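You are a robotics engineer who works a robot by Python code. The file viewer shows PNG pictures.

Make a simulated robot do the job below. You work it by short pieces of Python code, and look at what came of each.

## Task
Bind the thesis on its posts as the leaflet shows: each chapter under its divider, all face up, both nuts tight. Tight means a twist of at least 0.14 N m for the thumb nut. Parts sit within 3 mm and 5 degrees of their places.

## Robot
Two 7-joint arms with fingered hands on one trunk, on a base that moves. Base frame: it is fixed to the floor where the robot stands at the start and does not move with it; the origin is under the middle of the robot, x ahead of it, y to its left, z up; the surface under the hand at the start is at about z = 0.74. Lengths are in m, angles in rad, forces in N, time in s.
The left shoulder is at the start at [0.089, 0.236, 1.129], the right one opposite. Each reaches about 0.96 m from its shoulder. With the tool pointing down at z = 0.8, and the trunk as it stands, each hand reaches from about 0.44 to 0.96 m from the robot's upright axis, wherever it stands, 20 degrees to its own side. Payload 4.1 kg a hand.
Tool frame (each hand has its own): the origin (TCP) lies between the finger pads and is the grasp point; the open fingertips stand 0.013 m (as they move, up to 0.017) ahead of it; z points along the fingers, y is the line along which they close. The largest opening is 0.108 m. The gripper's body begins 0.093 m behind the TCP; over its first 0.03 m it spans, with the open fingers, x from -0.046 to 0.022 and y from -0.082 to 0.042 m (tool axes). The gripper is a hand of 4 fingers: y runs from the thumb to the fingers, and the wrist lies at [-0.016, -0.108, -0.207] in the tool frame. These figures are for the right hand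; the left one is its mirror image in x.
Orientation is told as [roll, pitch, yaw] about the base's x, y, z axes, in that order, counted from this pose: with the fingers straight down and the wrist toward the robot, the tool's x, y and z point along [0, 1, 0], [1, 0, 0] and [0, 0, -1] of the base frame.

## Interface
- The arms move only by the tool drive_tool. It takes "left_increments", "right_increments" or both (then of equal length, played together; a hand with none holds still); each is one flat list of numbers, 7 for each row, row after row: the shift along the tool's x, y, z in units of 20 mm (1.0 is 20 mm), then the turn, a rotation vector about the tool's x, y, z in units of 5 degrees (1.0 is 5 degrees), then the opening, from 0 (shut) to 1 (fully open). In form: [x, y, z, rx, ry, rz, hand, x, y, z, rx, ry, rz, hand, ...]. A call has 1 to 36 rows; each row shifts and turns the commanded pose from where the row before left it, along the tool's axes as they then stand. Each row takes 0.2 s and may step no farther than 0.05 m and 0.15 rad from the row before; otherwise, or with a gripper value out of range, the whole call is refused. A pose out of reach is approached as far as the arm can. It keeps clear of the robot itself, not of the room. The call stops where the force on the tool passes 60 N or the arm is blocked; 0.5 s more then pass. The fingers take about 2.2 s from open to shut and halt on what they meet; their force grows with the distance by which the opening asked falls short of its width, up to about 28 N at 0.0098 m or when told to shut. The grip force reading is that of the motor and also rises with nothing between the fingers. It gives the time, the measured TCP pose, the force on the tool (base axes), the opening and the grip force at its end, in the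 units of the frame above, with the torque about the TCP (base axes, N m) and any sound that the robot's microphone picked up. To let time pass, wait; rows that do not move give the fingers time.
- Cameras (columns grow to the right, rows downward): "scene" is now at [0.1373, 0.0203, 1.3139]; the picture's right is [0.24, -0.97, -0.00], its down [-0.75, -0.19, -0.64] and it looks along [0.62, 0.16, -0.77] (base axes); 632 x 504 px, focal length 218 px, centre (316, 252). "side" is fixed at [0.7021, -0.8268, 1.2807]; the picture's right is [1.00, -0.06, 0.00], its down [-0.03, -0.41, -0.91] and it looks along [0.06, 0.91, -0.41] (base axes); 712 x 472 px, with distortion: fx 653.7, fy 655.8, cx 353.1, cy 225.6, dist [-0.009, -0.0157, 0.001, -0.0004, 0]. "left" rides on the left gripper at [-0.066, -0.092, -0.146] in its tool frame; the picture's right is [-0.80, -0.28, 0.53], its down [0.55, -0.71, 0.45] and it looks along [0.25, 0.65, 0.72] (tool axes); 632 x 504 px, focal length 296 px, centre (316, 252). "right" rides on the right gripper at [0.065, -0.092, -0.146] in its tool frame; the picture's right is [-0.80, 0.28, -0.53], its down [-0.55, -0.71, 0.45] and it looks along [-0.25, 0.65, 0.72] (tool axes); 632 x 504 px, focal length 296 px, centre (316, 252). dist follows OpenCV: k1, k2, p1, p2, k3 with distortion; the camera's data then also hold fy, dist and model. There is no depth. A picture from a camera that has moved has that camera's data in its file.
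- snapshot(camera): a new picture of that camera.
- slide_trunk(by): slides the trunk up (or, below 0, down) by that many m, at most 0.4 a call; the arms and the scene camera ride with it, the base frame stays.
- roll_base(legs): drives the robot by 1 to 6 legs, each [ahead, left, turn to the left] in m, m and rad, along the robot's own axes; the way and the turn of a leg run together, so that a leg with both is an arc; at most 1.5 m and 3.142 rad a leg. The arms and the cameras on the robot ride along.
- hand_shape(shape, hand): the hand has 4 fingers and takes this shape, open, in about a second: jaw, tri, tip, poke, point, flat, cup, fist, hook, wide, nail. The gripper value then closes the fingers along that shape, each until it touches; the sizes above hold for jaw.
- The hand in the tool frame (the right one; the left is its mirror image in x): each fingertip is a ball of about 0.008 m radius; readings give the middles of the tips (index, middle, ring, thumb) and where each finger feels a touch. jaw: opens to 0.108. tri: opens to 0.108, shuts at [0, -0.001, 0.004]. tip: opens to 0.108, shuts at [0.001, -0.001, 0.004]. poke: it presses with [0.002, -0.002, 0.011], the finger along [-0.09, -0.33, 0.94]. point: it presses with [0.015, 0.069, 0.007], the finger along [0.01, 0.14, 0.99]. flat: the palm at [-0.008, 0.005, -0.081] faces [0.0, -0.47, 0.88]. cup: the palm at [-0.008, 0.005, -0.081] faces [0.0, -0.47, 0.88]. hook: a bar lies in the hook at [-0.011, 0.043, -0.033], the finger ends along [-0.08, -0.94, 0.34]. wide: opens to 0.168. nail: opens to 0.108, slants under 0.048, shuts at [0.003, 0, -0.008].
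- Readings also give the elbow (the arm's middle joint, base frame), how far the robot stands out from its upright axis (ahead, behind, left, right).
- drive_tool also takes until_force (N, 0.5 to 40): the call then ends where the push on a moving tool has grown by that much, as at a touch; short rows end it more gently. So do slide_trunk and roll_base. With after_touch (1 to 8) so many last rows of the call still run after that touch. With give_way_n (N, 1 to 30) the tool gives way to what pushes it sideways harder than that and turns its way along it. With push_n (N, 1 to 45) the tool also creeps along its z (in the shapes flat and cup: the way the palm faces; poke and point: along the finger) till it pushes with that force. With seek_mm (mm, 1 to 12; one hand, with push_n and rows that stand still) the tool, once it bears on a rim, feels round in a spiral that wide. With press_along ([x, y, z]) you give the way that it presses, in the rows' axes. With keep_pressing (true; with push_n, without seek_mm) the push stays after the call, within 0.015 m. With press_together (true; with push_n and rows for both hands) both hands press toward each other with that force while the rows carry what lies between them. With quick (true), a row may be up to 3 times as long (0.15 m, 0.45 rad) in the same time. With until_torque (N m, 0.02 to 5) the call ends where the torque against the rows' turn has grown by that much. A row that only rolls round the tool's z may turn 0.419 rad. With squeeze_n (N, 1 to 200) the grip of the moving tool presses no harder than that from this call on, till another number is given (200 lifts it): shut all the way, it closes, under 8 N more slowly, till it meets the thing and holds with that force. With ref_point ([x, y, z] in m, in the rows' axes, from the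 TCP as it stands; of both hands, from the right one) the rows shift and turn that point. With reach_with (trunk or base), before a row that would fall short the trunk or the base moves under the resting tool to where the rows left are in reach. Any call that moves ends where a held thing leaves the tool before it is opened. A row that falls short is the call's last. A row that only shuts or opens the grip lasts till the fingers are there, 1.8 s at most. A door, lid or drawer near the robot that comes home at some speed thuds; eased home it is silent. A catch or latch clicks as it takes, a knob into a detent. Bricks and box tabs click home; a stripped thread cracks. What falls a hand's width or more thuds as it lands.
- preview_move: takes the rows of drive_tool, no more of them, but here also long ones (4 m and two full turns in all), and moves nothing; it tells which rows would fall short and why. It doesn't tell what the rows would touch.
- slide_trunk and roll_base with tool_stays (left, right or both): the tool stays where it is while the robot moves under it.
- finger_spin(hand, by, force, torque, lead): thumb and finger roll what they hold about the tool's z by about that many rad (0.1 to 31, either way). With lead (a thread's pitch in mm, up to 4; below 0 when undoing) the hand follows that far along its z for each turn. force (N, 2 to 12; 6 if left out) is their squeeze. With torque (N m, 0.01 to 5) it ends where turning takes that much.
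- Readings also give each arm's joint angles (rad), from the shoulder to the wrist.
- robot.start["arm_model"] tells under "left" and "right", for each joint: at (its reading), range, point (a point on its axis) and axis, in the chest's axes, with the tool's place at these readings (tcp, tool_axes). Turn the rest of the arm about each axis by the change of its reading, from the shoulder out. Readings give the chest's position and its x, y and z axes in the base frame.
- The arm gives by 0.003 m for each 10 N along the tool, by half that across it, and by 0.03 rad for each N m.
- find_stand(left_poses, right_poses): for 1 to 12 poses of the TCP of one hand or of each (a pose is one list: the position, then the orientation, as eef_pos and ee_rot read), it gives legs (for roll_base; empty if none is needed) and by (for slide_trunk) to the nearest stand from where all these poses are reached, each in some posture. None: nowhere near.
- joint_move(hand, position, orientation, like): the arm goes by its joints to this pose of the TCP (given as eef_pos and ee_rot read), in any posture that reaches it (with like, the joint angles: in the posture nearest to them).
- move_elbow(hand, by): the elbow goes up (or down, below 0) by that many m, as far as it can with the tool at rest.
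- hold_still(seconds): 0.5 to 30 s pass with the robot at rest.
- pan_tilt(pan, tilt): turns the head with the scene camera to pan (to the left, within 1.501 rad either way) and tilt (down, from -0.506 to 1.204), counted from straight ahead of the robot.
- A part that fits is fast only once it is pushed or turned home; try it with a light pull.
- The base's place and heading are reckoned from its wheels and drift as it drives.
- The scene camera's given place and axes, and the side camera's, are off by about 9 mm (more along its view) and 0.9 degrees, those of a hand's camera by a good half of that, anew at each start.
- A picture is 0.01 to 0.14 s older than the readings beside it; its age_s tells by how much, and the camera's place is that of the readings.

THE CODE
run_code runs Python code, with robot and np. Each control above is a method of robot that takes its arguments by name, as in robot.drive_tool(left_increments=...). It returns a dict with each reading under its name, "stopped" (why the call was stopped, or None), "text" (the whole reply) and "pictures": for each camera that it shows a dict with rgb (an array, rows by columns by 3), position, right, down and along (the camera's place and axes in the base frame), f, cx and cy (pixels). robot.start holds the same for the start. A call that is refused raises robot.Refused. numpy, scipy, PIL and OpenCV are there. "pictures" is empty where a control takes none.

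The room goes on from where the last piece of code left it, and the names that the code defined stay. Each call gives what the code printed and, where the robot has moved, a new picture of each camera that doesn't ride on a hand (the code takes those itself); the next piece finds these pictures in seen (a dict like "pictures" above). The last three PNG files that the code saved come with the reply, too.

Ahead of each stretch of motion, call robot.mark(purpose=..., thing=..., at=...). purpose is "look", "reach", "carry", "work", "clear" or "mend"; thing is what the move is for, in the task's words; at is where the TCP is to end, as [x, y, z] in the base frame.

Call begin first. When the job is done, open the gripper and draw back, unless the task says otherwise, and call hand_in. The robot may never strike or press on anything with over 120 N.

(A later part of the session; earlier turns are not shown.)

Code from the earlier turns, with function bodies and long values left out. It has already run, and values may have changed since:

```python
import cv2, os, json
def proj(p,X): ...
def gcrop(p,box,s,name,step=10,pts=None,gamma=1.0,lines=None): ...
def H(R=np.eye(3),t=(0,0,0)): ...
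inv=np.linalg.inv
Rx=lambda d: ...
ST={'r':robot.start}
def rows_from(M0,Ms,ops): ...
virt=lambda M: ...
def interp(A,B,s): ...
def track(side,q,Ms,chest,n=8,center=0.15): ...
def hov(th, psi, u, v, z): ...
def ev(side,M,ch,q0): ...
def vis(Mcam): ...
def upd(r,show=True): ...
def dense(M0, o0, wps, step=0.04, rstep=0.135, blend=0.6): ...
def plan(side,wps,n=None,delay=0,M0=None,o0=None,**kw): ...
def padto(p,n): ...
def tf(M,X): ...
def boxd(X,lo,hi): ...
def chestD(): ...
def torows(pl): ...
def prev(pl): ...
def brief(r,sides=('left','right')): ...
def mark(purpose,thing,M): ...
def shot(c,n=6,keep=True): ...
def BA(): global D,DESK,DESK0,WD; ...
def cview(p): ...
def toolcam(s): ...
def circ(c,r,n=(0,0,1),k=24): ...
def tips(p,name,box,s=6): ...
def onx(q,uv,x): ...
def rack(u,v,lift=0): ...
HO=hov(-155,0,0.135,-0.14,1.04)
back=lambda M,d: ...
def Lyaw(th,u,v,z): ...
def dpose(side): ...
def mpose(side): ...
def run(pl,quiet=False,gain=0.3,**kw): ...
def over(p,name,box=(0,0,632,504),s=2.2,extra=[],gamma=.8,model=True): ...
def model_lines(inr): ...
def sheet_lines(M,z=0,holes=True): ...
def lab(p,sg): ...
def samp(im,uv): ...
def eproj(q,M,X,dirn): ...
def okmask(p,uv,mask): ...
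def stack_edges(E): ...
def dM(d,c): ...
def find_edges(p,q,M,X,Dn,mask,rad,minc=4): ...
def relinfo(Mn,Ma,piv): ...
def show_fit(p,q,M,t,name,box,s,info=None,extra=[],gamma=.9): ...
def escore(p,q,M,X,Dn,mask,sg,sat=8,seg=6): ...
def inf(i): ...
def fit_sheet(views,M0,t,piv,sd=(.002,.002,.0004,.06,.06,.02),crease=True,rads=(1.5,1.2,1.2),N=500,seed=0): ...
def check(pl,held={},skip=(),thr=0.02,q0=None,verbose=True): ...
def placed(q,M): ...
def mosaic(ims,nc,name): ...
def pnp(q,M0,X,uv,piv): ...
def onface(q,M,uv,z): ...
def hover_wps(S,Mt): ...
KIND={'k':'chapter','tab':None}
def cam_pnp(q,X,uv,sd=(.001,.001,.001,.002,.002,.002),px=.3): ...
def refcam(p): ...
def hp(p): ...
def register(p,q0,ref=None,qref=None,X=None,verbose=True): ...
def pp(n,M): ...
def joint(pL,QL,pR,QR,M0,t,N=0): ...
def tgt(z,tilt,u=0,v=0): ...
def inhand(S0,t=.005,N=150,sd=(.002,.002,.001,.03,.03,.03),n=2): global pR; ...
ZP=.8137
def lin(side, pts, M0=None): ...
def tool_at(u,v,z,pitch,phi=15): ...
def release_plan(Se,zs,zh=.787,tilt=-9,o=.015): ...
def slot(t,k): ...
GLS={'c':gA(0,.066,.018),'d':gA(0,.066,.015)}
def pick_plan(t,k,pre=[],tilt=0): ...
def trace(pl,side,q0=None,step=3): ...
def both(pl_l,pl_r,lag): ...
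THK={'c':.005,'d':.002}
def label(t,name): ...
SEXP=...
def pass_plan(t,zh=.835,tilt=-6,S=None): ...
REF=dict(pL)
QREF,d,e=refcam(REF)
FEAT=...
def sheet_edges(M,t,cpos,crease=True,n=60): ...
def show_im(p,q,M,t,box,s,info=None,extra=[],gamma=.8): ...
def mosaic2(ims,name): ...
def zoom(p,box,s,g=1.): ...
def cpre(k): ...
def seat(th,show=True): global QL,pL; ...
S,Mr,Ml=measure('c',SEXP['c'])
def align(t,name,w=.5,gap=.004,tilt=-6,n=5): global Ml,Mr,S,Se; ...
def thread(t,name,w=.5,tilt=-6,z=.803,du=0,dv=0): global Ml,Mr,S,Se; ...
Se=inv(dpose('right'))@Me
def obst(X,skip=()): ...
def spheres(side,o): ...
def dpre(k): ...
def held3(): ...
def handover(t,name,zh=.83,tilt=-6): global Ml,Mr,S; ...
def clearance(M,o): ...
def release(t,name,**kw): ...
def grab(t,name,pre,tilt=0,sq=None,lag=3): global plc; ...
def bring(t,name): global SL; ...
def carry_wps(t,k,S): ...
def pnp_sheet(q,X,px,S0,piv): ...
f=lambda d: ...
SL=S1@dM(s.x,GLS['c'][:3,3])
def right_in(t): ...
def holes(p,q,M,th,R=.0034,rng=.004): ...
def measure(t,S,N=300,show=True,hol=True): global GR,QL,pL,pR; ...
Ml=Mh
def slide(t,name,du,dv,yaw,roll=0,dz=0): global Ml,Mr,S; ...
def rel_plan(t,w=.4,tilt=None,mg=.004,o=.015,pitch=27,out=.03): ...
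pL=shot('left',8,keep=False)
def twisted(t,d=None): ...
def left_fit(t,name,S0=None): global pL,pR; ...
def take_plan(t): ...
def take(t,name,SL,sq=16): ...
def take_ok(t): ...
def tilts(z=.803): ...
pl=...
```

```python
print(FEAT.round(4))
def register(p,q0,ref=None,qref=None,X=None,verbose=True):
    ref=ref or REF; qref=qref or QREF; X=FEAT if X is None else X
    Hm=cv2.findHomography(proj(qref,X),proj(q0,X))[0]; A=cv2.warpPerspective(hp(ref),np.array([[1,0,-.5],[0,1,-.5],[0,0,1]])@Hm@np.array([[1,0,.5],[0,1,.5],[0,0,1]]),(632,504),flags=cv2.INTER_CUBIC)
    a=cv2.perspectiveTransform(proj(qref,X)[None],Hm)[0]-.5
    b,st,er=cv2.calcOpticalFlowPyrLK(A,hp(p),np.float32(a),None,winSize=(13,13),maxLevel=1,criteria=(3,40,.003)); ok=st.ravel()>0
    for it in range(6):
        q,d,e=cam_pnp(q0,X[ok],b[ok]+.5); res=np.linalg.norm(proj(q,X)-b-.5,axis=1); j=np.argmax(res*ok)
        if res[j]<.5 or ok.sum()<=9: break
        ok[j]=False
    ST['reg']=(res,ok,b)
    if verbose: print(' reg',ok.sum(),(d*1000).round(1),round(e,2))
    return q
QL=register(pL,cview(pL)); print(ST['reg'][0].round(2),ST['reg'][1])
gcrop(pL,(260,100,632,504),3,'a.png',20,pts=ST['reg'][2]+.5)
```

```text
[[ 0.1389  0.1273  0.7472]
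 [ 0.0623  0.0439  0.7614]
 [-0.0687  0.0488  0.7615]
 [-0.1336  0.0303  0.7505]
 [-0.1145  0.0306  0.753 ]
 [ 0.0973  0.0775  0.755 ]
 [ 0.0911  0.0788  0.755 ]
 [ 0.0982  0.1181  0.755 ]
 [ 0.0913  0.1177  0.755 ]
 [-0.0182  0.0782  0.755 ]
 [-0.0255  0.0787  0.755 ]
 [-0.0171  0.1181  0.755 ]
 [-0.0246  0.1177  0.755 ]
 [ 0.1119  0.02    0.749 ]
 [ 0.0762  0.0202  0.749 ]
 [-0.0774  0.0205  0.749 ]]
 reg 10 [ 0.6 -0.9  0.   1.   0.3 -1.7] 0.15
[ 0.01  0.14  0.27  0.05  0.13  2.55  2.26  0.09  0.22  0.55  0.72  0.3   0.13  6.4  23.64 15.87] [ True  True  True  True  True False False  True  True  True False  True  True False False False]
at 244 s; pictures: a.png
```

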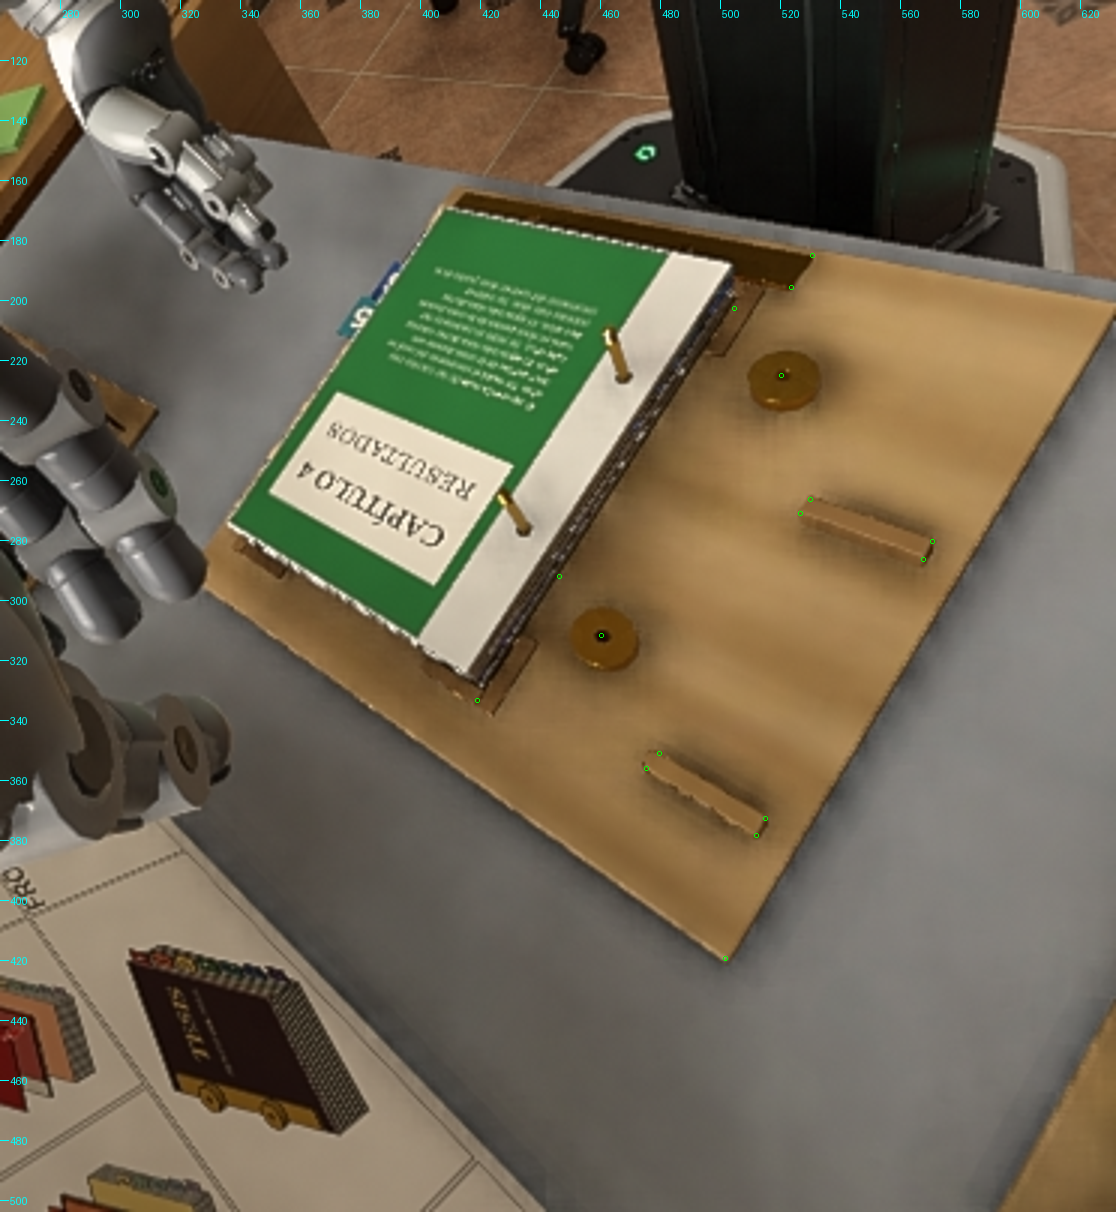

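```python
FEAT=FEAT[:13]
grab('d','green',[(Lyaw(-55,.13,.17,.98),.016)],tilt=-3)
```

```text
rows 22 near: {'left d1': (7, 20), 'left d0': (-3, 21)} [('left', 'margin 0.02 err 0.0000')]
 preview: ['every row is in reach']
   left at [0.1088 0.2554 0.882 ] err mm [1.5 1.7 0.7] deg [-0.11  0.08  0.03] F [ 0.8 -0.2 -0.4] open 0.0 grip 15.8 q [-0.57  2.26 -0.53  2.24  2.77  0.56 -0.44]
 t 249.1 stopped: None ['left_touch: [[-0.0084, 0.0, 0.0038], [0.0105, -0.0008, 0.0041], [0.0281, -0.0015, 0.0], [-0.001, -0.0028, 0.0043]]']
 rows 33 near: {'left d1': (11, 0), 'left sheet desk': (4, 0), 'left sheet rackD': (-33, 0), 'left sheet right': (28, 30)} [('left', 'margin 0.00 err 0.0419'), ('right', 'margin 0.42 err 0.0000')]
 preview: ['left hand would fall short: row 7 (row 7: joint 2, 5 at its end (1 is at the shoulder); short by 0.029 m and 0.017 rad; another posture of the arm reaches the last pose; with reach_with the robot looks for a place from which the rows are in reach)']
at 249 s; pictures: scene, side, a.png
```

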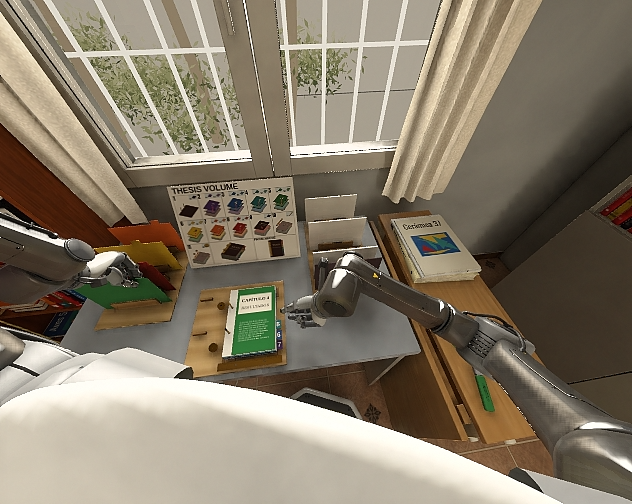

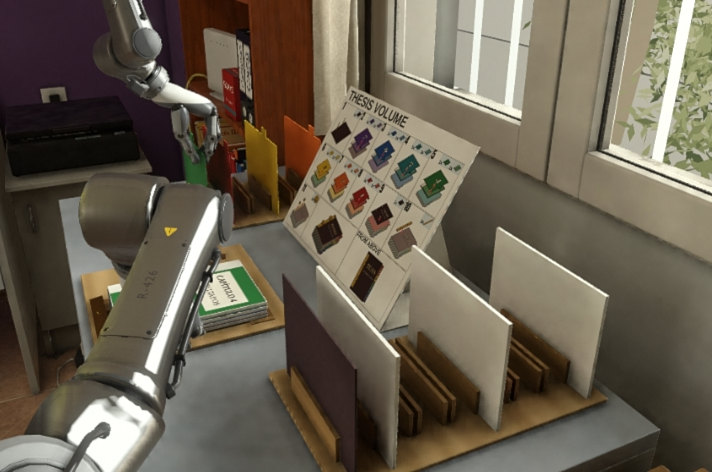

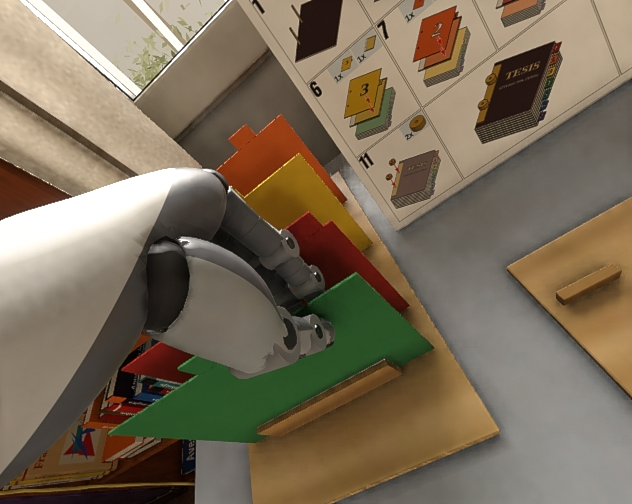

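```python
def near_wps(k,S,a=(-5,.16,.99),b=(-28,.08,1.055),c=(-85,.02,1.06)):
    G=GLS['d']; u,v=slot('d',k)
    return [(rack(u,v,.055)@G,0,2.),(Lyaw(a[0],u-.005,a[1],a[2]),0),(Lyaw(b[0],min(u,.12),b[1],b[2]),0),(Lyaw(c[0],.115,c[1],c[2]),0),(HO@inv(S),0)]
S0=twisted('d'); lp=plan('left',near_wps(0,S0)); plc=both(lp,right_in('d'),3)
check(plc,held={'left':inv(S0)},skip=('d0',),thr=.05); prev(plc); trace(plc,'left')
```

```text
rows 31 near: {'left d1': (11, 0), 'left sheet desk': (5, 0), 'left sheet rackD': (-33, 0), 'left sheet d1': (5, 8), 'left sheet d3': (46, 11), 'right tab teal': (46, 0), 'hands ': (37, 30), 'left sheet right': (28, 28)} [('left', 'margin 0.00 err 0.0377'), ('right', 'margin 0.42 err 0.0000')]
 preview: ['left hand would fall short: row 7, 9 (row 7: joint 2, 5 at its end (1 is at the shoulder); short by 0.039 m and 0.087 rad; another posture of the arm reaches the last pose; with reach_with the robot looks for a place from which the rows are in reach)']
0 [-0.58  2.28 -0.52  2.24  2.77  0.56 -0.42] 0.0 [-0.07  0.26  1.42]
3 [-0.44  2.46 -0.64  2.32  2.71  0.47 -0.25] 0.0 [-0.08  0.21  1.48]
6 [-0.27  2.57 -0.54  2.48  2.86  0.38 -0.35] 0.0289 [-0.1   0.18  1.52]
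9 [-0.01  2.57 -0.5   2.48  2.75  0.07 -0.47] 0.0235 [-0.16  0.2   1.53]
12 [ 0.22  2.39 -0.54  2.42  2.49 -0.25 -0.58] 0.0 [-0.17  0.26  1.49]
15 [ 0.41  2.14 -0.54  2.31  2.44 -0.63 -0.81] 0.0 [-0.14  0.31  1.42]
18 [ 0.47  1.89 -0.45  2.23  2.38 -0.97 -0.99] 0.0 [-0.09  0.33  1.34]
21 [ 0.59  1.61 -0.43  2.16  2.3  -1.31 -1.13] 0.0 [-0.04  0.31  1.26]
24 [ 0.73  1.39 -0.5   2.09  2.27 -1.59 -1.31] 0.0 [0.02 0.27 1.2 ]
27 [ 0.83  1.29 -0.57  2.06  2.26 -1.71 -1.43] 0.0 [0.04 0.24 1.19]
at 249 s; pictures: scene, side
```

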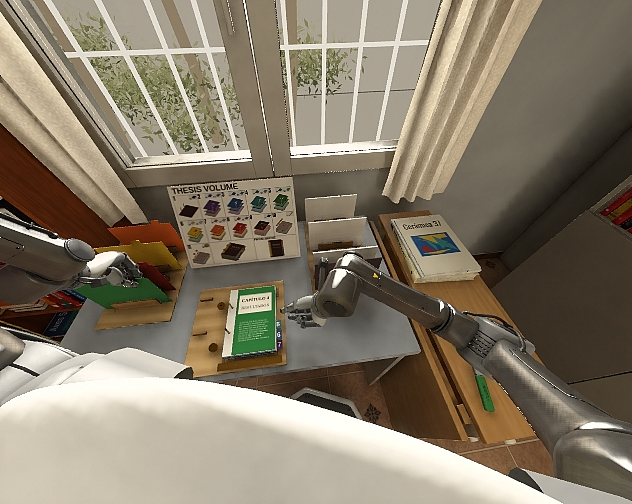

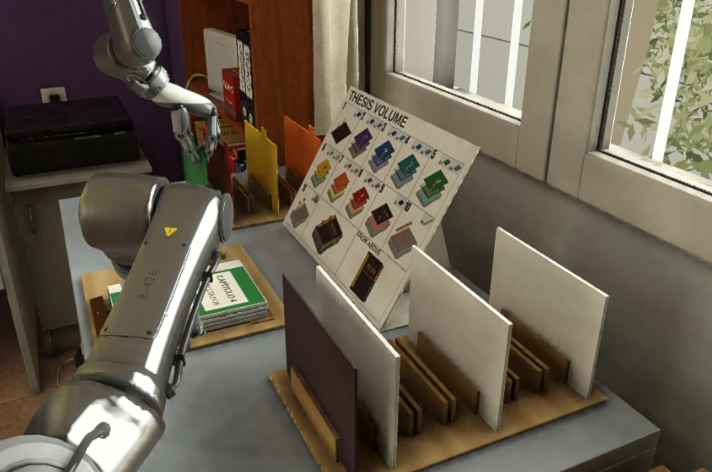

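```python
def near_wps(k,S,t1=6,a=(-5,.19,.99,22),b=(-35,.1,1.05,22),c=(-88,.02,1.06,8),du=0.01):
    G=GLS['d']; u,v=slot('d',k); T=lambda x:H(Rx(x))
    return [(rack(u,v,.055)@G@T(t1),0,2.),(Lyaw(a[0],u+du,a[1],a[2])@T(a[3]),0),(Lyaw(b[0],u+du+.01,b[1],b[2])@T(b[3]),0),(Lyaw(c[0],.125,c[1],c[2])@T(c[3]),0),(HO@inv(S),0)]
for kw in [dict(),dict(t1=8,a=(-8,.22,1.0,28),b=(-40,.14,1.055,24),du=.02),dict(t1=4,a=(-8,.22,1.0,18),b=(-40,.15,1.06,15),du=.02)]:
    lp=plan('left',near_wps(0,S0,**kw)); plc=both(lp,right_in('d'),3); print(kw)
    check(plc,held={'left':inv(S0)},skip=('d0',),thr=.05); prev(plc)
trace(plc,'left')
```

```text
{}
 rows 31 near: {'left d1': (11, 0), 'left sheet desk': (5, 0), 'left sheet leaflet': (44, 18), 'left sheet rackD': (-33, 0), 'left sheet d1': (20, 10), 'left sheet d3': (33, 12), 'right tab teal': (46, 0), 'hands ': (37, 30), 'left sheet right': (28, 28)} [('left', 'margin 0.00 err 0.0365'), ('right', 'margin 0.42 err 0.0000')]
 preview: ['left hand would fall short: row 6, 7, 8 (row 6: joint 2, 5 at its end (1 is at the shoulder); short by 0.038 m and 0.122 rad; another posture of the arm reaches the last pose; with reach_with the robot looks for a place from which the rows are in reach)']
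{'t1': 8, 'a': (-8, 0.22, 1.0, 28), 'b': (-40, 0.14, 1.055, 24), 'du': 0.02}
 rows 32 near: {'left d1': (11, 0), 'left sheet desk': (4, 0), 'left sheet leaflet': (44, 19), 'left sheet rackD': (-33, 0), 'left sheet d1': (25, 11), 'left sheet d3': (31, 13), 'right tab teal': (46, 0), 'hands ': (37, 31), 'left sheet right': (28, 29)} [('left', 'margin 0.00 err 0.0000'), ('right', 'margin 0.42 err 0.0000')]
 preview: ['every row is in reach']
{'t1': 4, 'a': (-8, 0.22, 1.0, 18), 'b': (-40, 0.15, 1.06, 15), 'du': 0.02}
 rows 31 near: {'left d1': (11, 0), 'left sheet desk': (4, 0), 'left sheet leaflet': (44, 18), 'left sheet rackD': (-33, 0), 'left sheet d1': (17, 7), 'left sheet d3': (31, 11), 'right tab teal': (46, 0), 'hands ': (37, 30), 'left sheet right': (28, 28)} [('left', 'margin 0.00 err 0.0010'), ('right', 'margin 0.42 err 0.0000')]
 preview: ['every row is in reach']
0 [-0.58  2.28 -0.52  2.24  2.78  0.55 -0.42] 0.0 [-0.07  0.26  1.42]
3 [-0.46  2.48 -0.61  2.25  2.7   0.31 -0.21] 0.0 [-0.07  0.21  1.48]
6 [-0.24  2.55 -0.55  2.19  2.49 -0.2  -0.1 ] 0.0 [-0.11  0.19  1.52]
9 [ 0.06  2.44 -0.54  2.22  2.35 -0.44 -0.27] 0.0 [-0.15  0.24  1.5 ]
12 [ 0.22  2.27 -0.48  2.26  2.28 -0.62 -0.46] 0.0 [-0.15  0.28  1.46]
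15 [ 0.27  2.05 -0.32  2.27  2.22 -0.84 -0.63] 0.0 [-0.12  0.32  1.39]
18 [ 0.36  1.72 -0.22  2.23  2.16 -1.19 -0.8 ] 0.0 [-0.07  0.33  1.28]
21 [ 0.54  1.49 -0.29  2.16  2.19 -1.46 -1.02] 0.0 [-0.02  0.3   1.21]
24 [ 0.68  1.31 -0.39  2.1   2.22 -1.68 -1.25] 0.0 [0.02 0.26 1.18]
27 [ 0.77  1.24 -0.48  2.06  2.24 -1.77 -1.39] 0.0 [0.04 0.24 1.17]
at 249 s; pictures: scene, side
```

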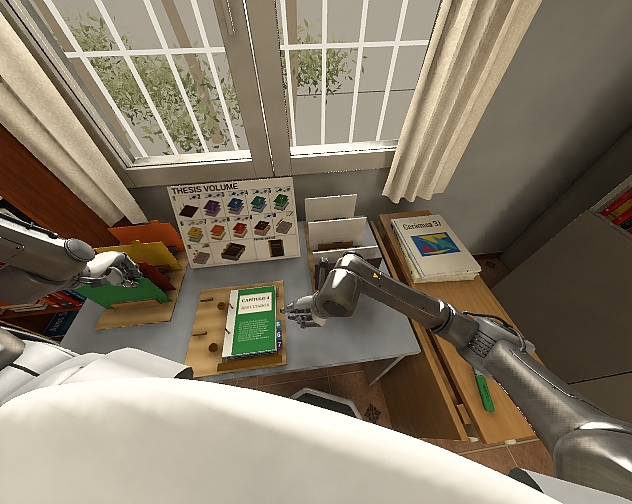

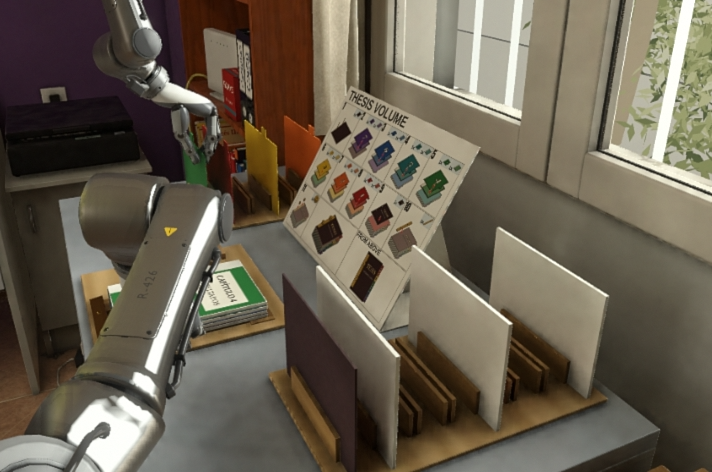

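```python
lp=plan('left',near_wps(0,S0,t1=5,a=(-8,.225,1.0,25),b=(-40,.145,1.055,22),du=.022)); plc=both(lp,right_in('d'),3)
low,_=check(plc,held={'left':inv(S0)},skip=('d0',),thr=.04)
if 'every row is in reach' in prev(plc): bring('d','green')
```

```text
rows 31 near: {'left d1': (11, 0), 'left sheet desk': (5, 0), 'left sheet rackD': (-33, 0), 'left sheet d1': (22, 8), 'left sheet d3': (31, 13), 'hands ': (37, 30), 'left sheet right': (28, 28)} [('left', 'margin 0.01 err 0.0000'), ('right', 'margin 0.42 err 0.0000')]
 preview: ['every row is in reach']
   left at [ 0.1069 -0.0808  1.0258] err mm [-0.2 -0.6  0.8] deg [ 0.16 -0.24  0.11] F [ 0.5 -0.3 -0.8] open 0.0 grip 16.0 q [ 0.73  1.23 -0.42  2.08  2.23 -1.79 -1.36]
   right at [ 0.145  -0.1645  1.0804] err mm [-1.3 -0.2  1.3] deg [-0.14  0.06  0.25] F [-0.9  0.8  0.2] open 0.0291 grip 0.0 q [ 1.48  0.32 -1.03  1.51 -1.88  1.15 -2.4 ]
 t 255.8 stopped: None ['left_touch: [[-0.0096, 0.0018, 0.003], [0.0075, 0.0008, 0.0043], [0.0256, -0.0024, -0.001], [-0.0012, -0.0011, 0.0032]]']
 left in hand pivot shift mm [ 0.9 -0.9 -0.1] rot deg [-1.32 -6.2  -1.8 ] {'n': 176, 'inl': 164, 'rms': 0.31, 'score': 0.701}
at 256 s; pictures: scene, side, a.png, b.png
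```

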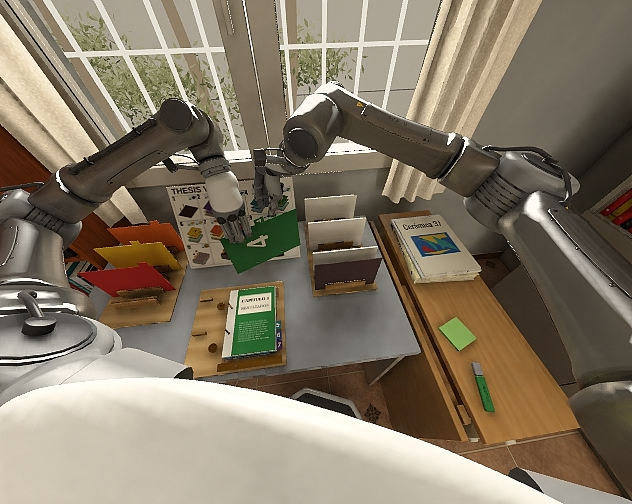

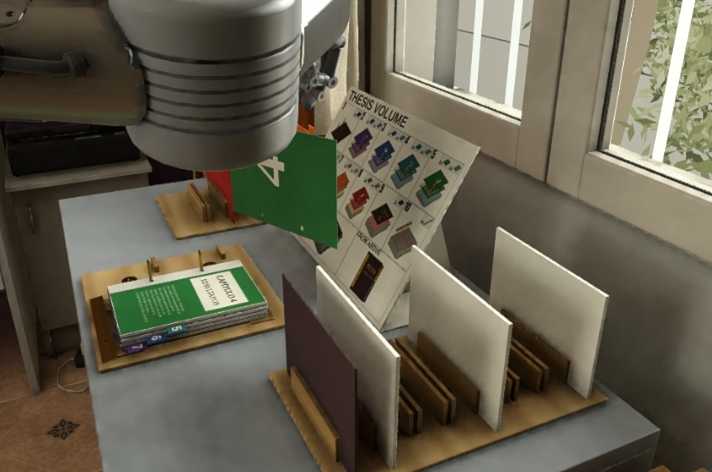

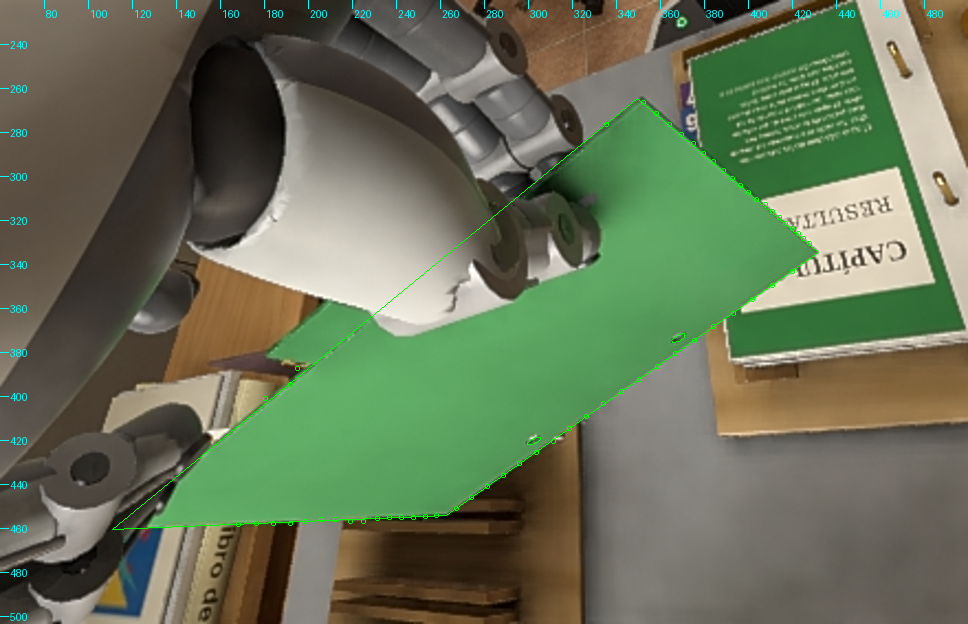

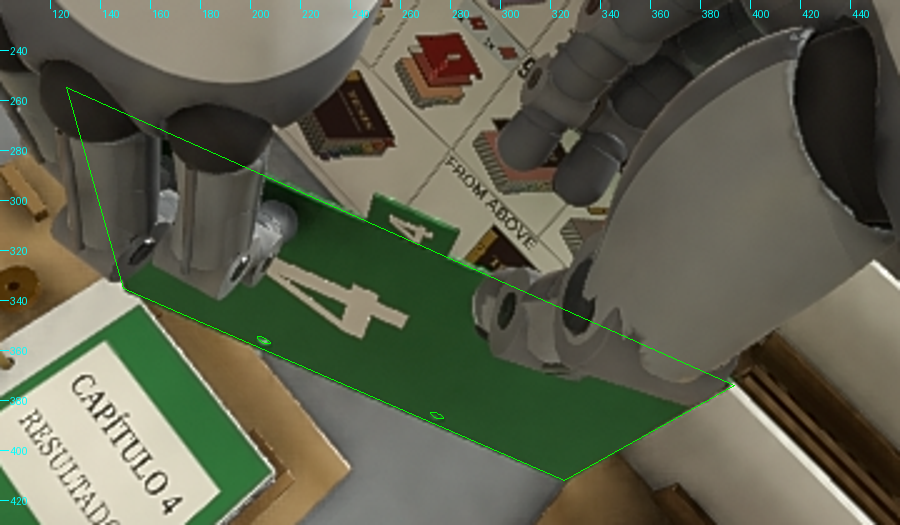

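```python
def passing(t,name,zh,tilt):
    global S,Mr,Ml
    pl=pass_plan(t,zh=zh,tilt=tilt); low,_=check(pl,held={'right':inv(SEXP[t])},thr=.015)
    if 'every row is in reach' not in prev(pl): return
    mark('carry',label(t,name)+' over the posts',pl['right'][-1][0]); run(pl)
    S,Mr,Ml=measure(t,SEXP[t]); print(tilts())
def handover(t,name,zh=.83,tilt=-6):
    if not take_ok(t): return
    take(t,name,SL,sq=16)
    if held3(): passing(t,name,zh,tilt)
handover('d','green',zh=.83,tilt=-7)
```

```text
rows 6 near: {'hands ': (28, 5), 'left sheet right': (0, 5)} [('right', 'margin 0.60 err 0.0000')]
 preview: ['every row is in reach']
   right at [ 0.1392 -0.1492  1.0251] err mm [ 0.4  1.4 -0.6] deg [ 0.08 -0.16 -0.12] F [-0.3  0.3  0.6] open 0.0 grip 16.2 q [ 1.42  0.27 -1.09  1.52 -1.98  1.11 -2.34]
 t 258.9 stopped: None ['left_touch: [[-0.0098, 0.0025, 0.0036], [0.0083, -0.0002, 0.0042], [0.0258, -0.0021, -0.0012], [-0.001, -0.0013, 0.0033]]', 'right_touch: [[0.0098, 0.0, 0.0039], [-0.0096, 0.0, 0.0024], -, [0.0006, -0.0022, 0.003]]']
 held True
 rows 26 near: {'right sheet left': (8, 0)} [('left', 'margin 0.22 err 0.0000'), ('right', 'margin 0.59 err 0.0000')]
 preview: ['every row is in reach']
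   left at [0.1512 0.045  0.9999] err mm [ 1.2  0.  -0.1] deg [ 0.1  -0.05  0.01] F [-0.2  0.1 -0.1] open 0.0211 grip 0.1 q [ 0.32  1.66 -0.31  2.    2.27 -1.31 -1.29]
   right at [-0.014  -0.1205  0.8429] err mm [-1.1 -0.5 -1.1] deg [ 0.26  0.01 -0.03] F [0.7 0.9 0.7] open 0.0 grip 15.5 q [ 0.5   0.25 -1.    1.86 -2.31  1.11 -0.48]
 t 265.8 stopped: None ['right_touch: [[0.0103, -0.0009, 0.0041], [-0.0093, 0.0009, 0.0036], -, [0.0022, -0.0023, 0.0033]]']
 in hand pivot shift mm [-0.7  1.3  1.1] rot deg [ 1.49 -5.6  -0.03] {'n': 241, 'inl': 226, 'rms': 0.27, 'score': 0.737}
 reg 10 [ 0.4 -0.5 -0.1  0.8  0.8 -0.2] 0.1
 right holes mid mm [ -0.48  -0.3  828.53] rot deg [-8.2  -7.97 -0.67]
 left holes mid mm [  1.07   1.84 828.42] rot deg [-8.02 -7.99 -0.83]
  {'n': 210, 'inl': 186, 'rms': 0.27, 'score': 0.692}
 holes near [-38.3    1.71 822.93] far [ 40.52   1.7  833.99] mid [  1.11   1.7  828.46] yaw -0.00
{-6: (np.float64(10.5), np.float64(8.0)), -7: (np.float64(13.0), np.float64(10.3)), -8: (np.float64(15.6), np.float64(12.7)), -9: (np.float64(18.1), np.float64(15.1)), -10: (np.float64(20.5), np.float64(17.5)), -11: (np.float64(23.0), np.float64(19.9)), -12: (np.float64(25.4), np.float64(22.4))}
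at 266 s; pictures: scene, side, a.png
```

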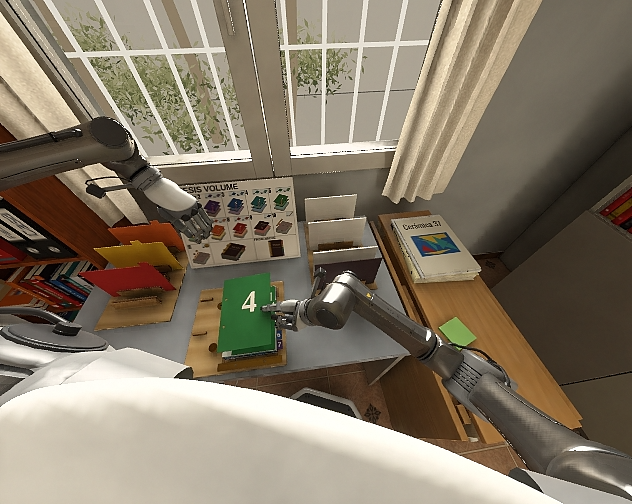

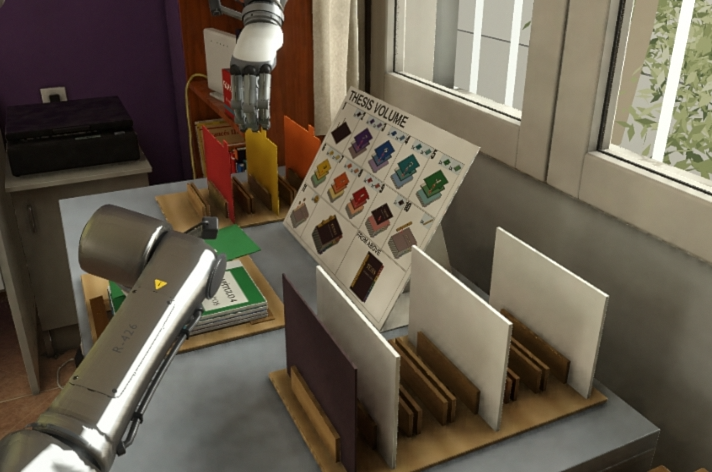

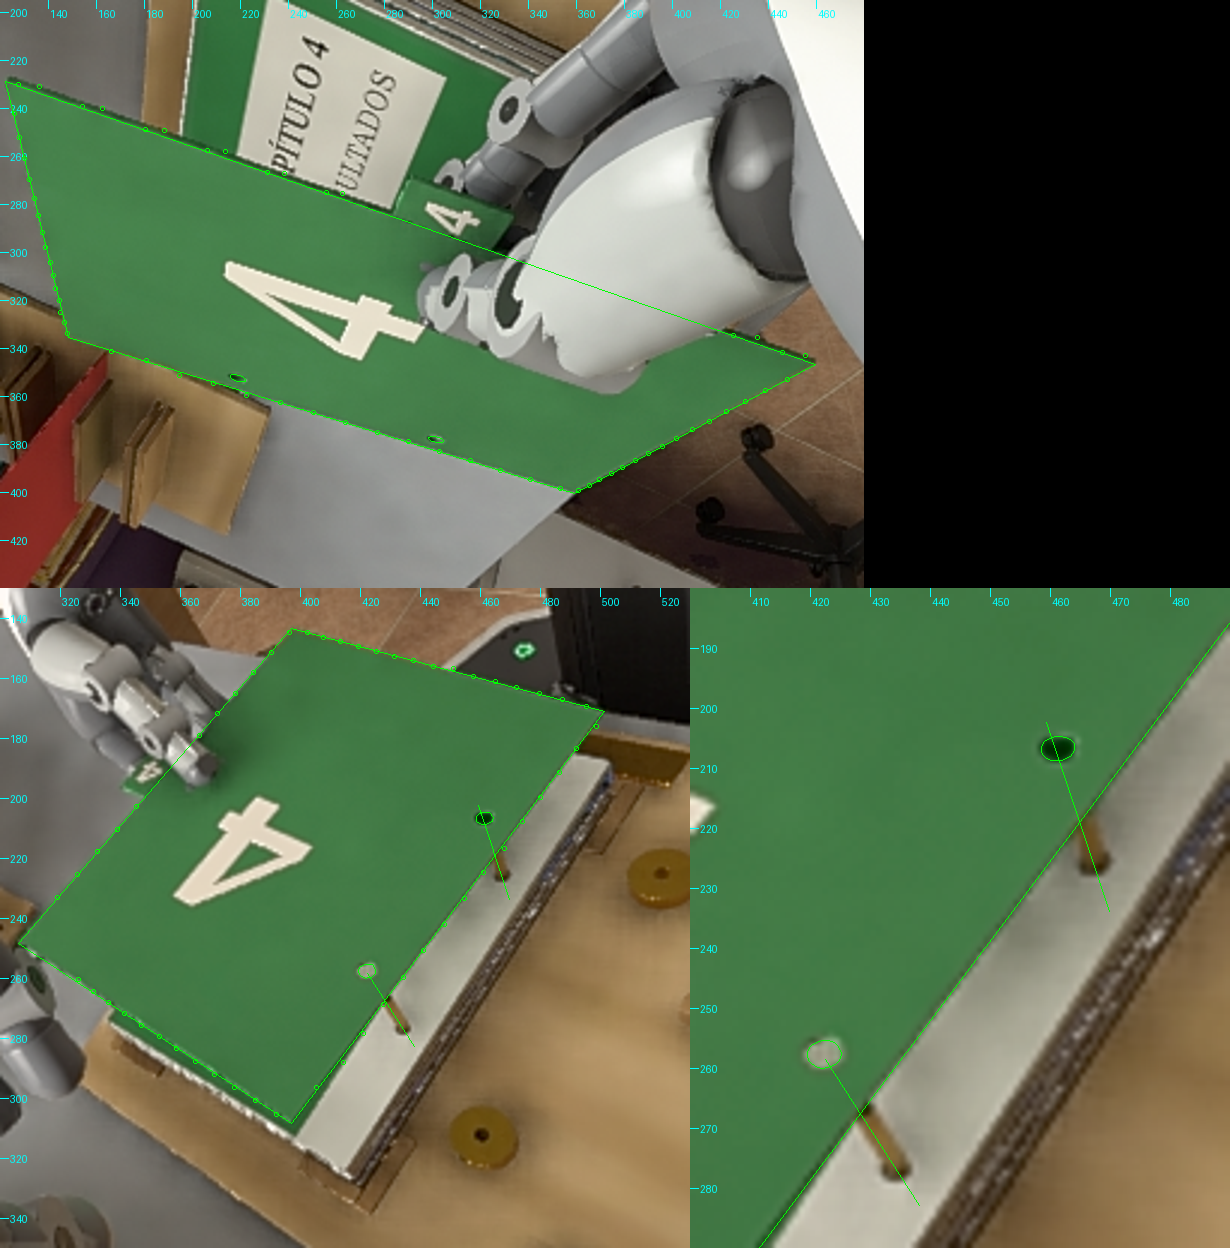

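```python
def align(t,name,w=.4,gap=.005,tilt=-6,n=4):
    global S,Mr,Ml,Se
    th=THK[t] if KIND.get('thk') is None else KIND['thk']
    Me=interp(Ml,Mr,w); Se=inv(dpose('right'))@Me; z=ZP+gap+th/2; z1=min(z+.007,max(Me[2,3]-.001,z+.004))
    pl={'right':lin('right',[(tgt(z1,tilt,0,0)@inv(Se),0,n),(tgt(z,tilt,0,0)@inv(Se),0,2)])}
    mark('carry',label(t,name)+' onto the posts',pl['right'][-1][0]); run(pl,gain=0)
    S,Mr,Ml=measure(t,S)
align('d','green',w=.35,tilt=-6)
```

```text
right at [-0.0107 -0.1232  0.8326] err mm [ 0.7 -1.5  0.5] deg [-0.2   0.02 -0.15] F [ 0.6 -0.3 -0.3] open 0.0 grip 16.2 q [ 0.5   0.23 -0.97  1.77 -2.18  1.14 -0.5 ]
 t 267.5 stopped: None ['right_touch: [[0.0091, -0.0008, 0.0042], [-0.0105, 0.0014, 0.0032], -, [0.0026, -0.0025, 0.0029]]']
 in hand pivot shift mm [-1.   1.1  1.2] rot deg [ 1.28 -5.22  0.03] {'n': 241, 'inl': 236, 'rms': 0.24, 'score': 0.75}
 reg 11 [ 0.6 -0.5  0.   0.6  0.7 -0.3] 0.14
 right holes mid mm [ -0.21  -1.58 819.08] rot deg [-6.32  0.41  0.06]
 left holes mid mm [  1.75   0.54 819.17] rot deg [-6.08  0.48 -0.06]
  {'n': 213, 'inl': 191, 'rms': 0.31, 'score': 0.72}
 holes near [-38.55   0.15 819.36] far [ 41.11  -0.14 818.77] mid [  1.28   0.   819.07] yaw -0.21
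at 267 s; pictures: scene, side, a.png
```

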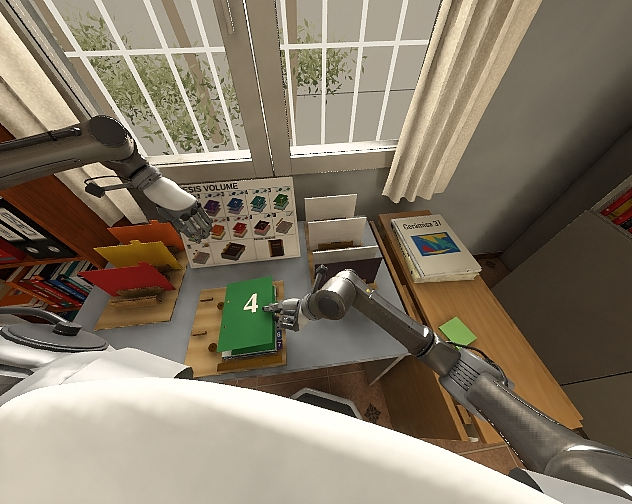

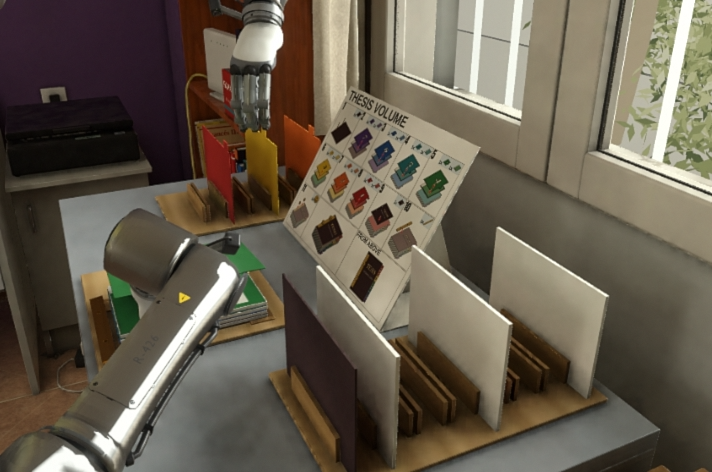

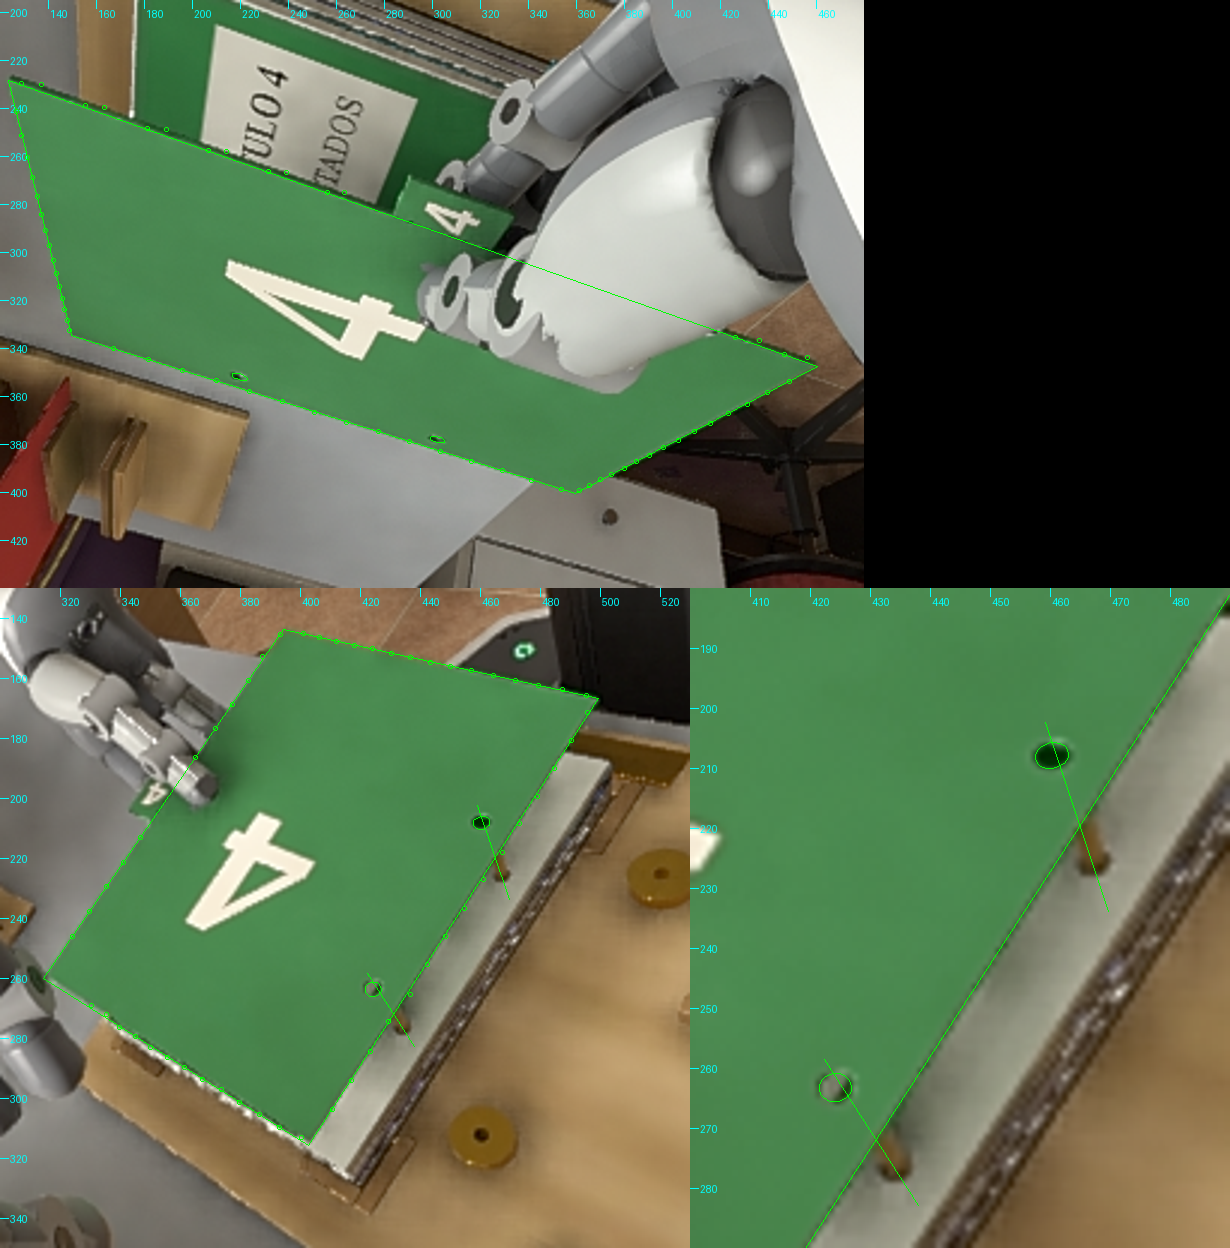

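```python
thread('d','green',w=.25,z=.803,tilt=-6,du=-.0002,dv=.0001)
```

```text
right at [-0.0116 -0.1211  0.8151] err mm [ 0.8  0.1 -0.3] deg [-0.02 -0.05 -0.09] F [-0.2 -0.6  0.6] open 0.0 grip 16.6 q [ 0.48  0.24 -0.99  1.74 -2.18  1.1  -0.55]
 t 269.6 stopped: None ['right_touch: [[0.0091, -0.0012, 0.0037], [-0.0098, 0.0008, 0.0039], -, [0.0023, -0.0027, 0.0031]]']
 in hand pivot shift mm [-0.9  1.   1.2] rot deg [ 1.24 -5.14  0.3 ] {'n': 239, 'inl': 228, 'rms': 0.24, 'score': 0.749}
 reg 11 [ 0.5 -0.6 -0.   0.5  0.7 -0.5] 0.13
 right holes mid mm [ -0.98  -1.26 803.38] rot deg [-6.08  0.02  0.3 ]
 left holes mid mm [  0.61   0.99 803.25] rot deg [-5.93 -0.01  0.18]
  {'n': 221, 'inl': 199, 'rms': 0.31, 'score': 0.725}
at 270 s; pictures: scene, side, a.png
```

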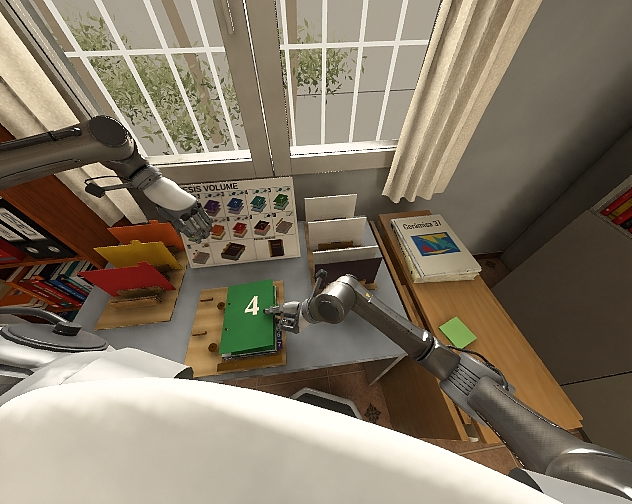

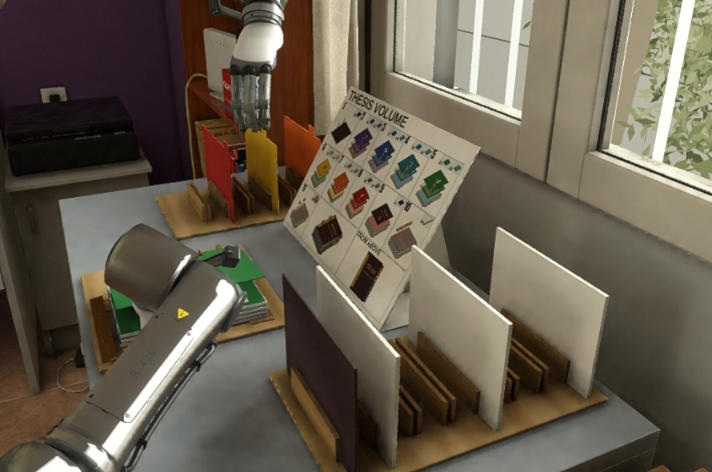

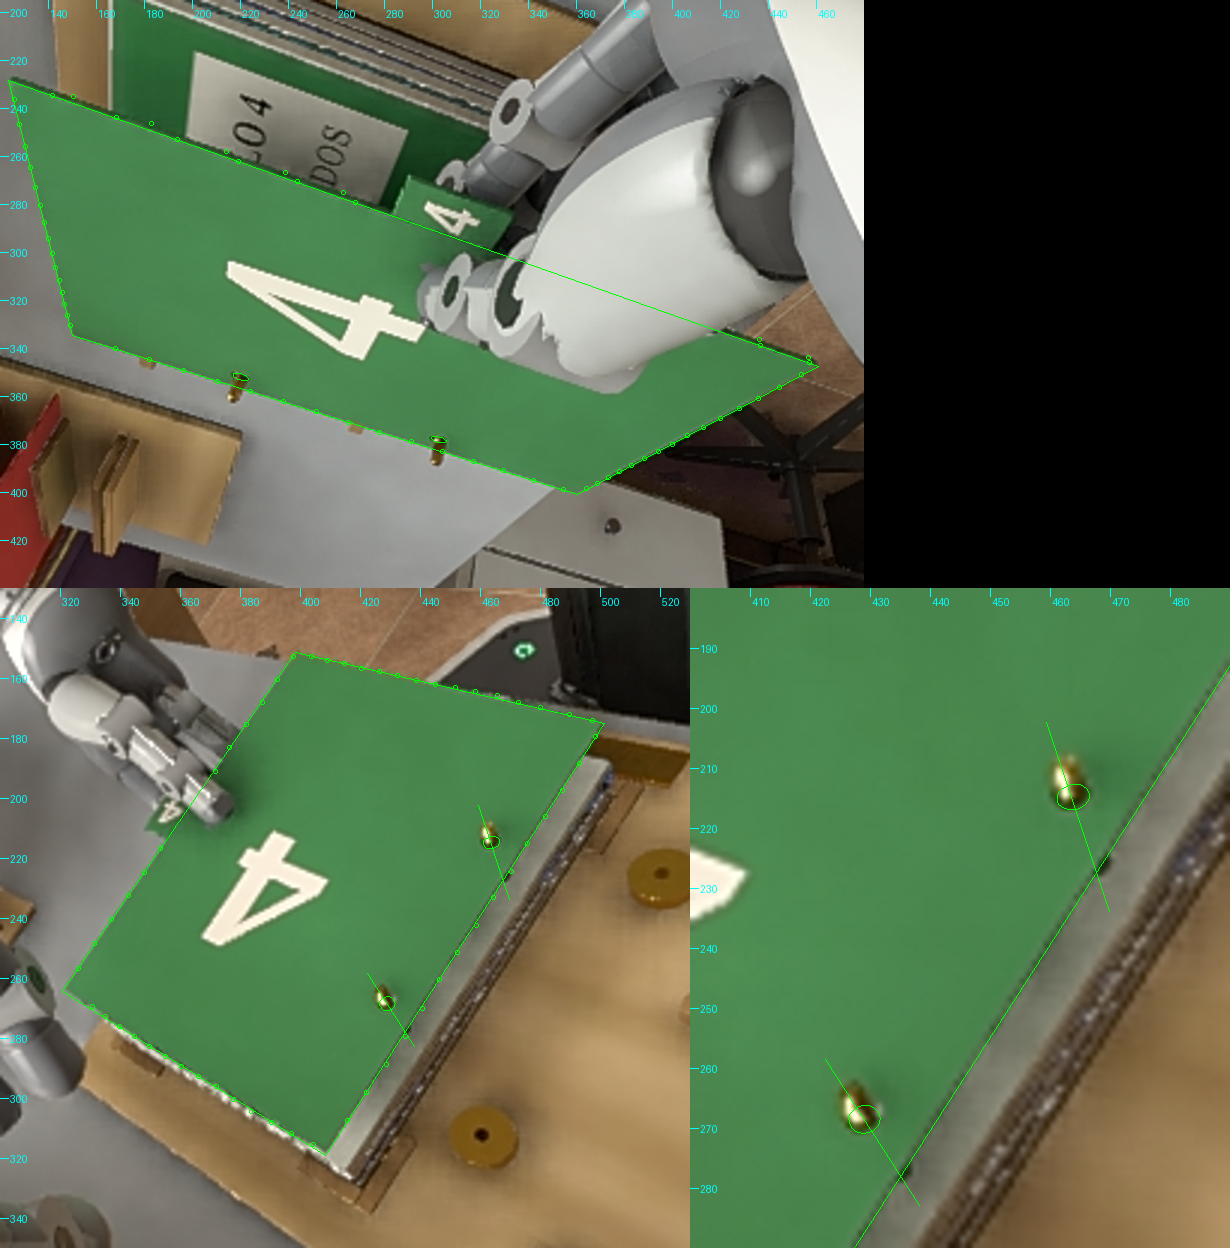

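```python
release('d','green',w=.5,out=.046,pitch=22)
pl={'left':pick_plan('c',7,pre=cpre(7))}; check(pl,thr=.05); prev(pl)
```

```text
zh 0.7921 A [-0.0129 -0.1202  0.8105] B [-0.0129 -0.1212  0.8096] rows 15 [10, 8, 4, 6, 7, 9, 9, 9, 9, 9, 12, 17, 23, 39, 52]
   right at [-0.0214 -0.1885  0.8322] err mm [1.5 0.6 0.2] deg [ 0.23 -0.02 -0.24] F [ 0.4  0.6 -0.3] open 0.022 grip 0.0 q [ 0.74  0.3  -1.07  1.93 -2.3   1.5  -0.21]
 t 274.0 stopped: None []
 reg 9 [ 0.4 -0.4 -0.3  0.3  0.8 -0.6] 0.1
 seat holes mid mm [ -0.75  -0.66 776.98] rot deg [ 0.41  0.01 -0.34]
  {'n': 228, 'inl': 221, 'rms': 0.24, 'score': 0.716}
{'z': 0.7786000000000001, 'n': 8}
 rows 24 near: {'left c7': (-4, 23)} [('left', 'margin 0.17 err 0.0000')]
 preview: ['every row is in reach']
at 274 s; pictures: scene, side, a.png
```

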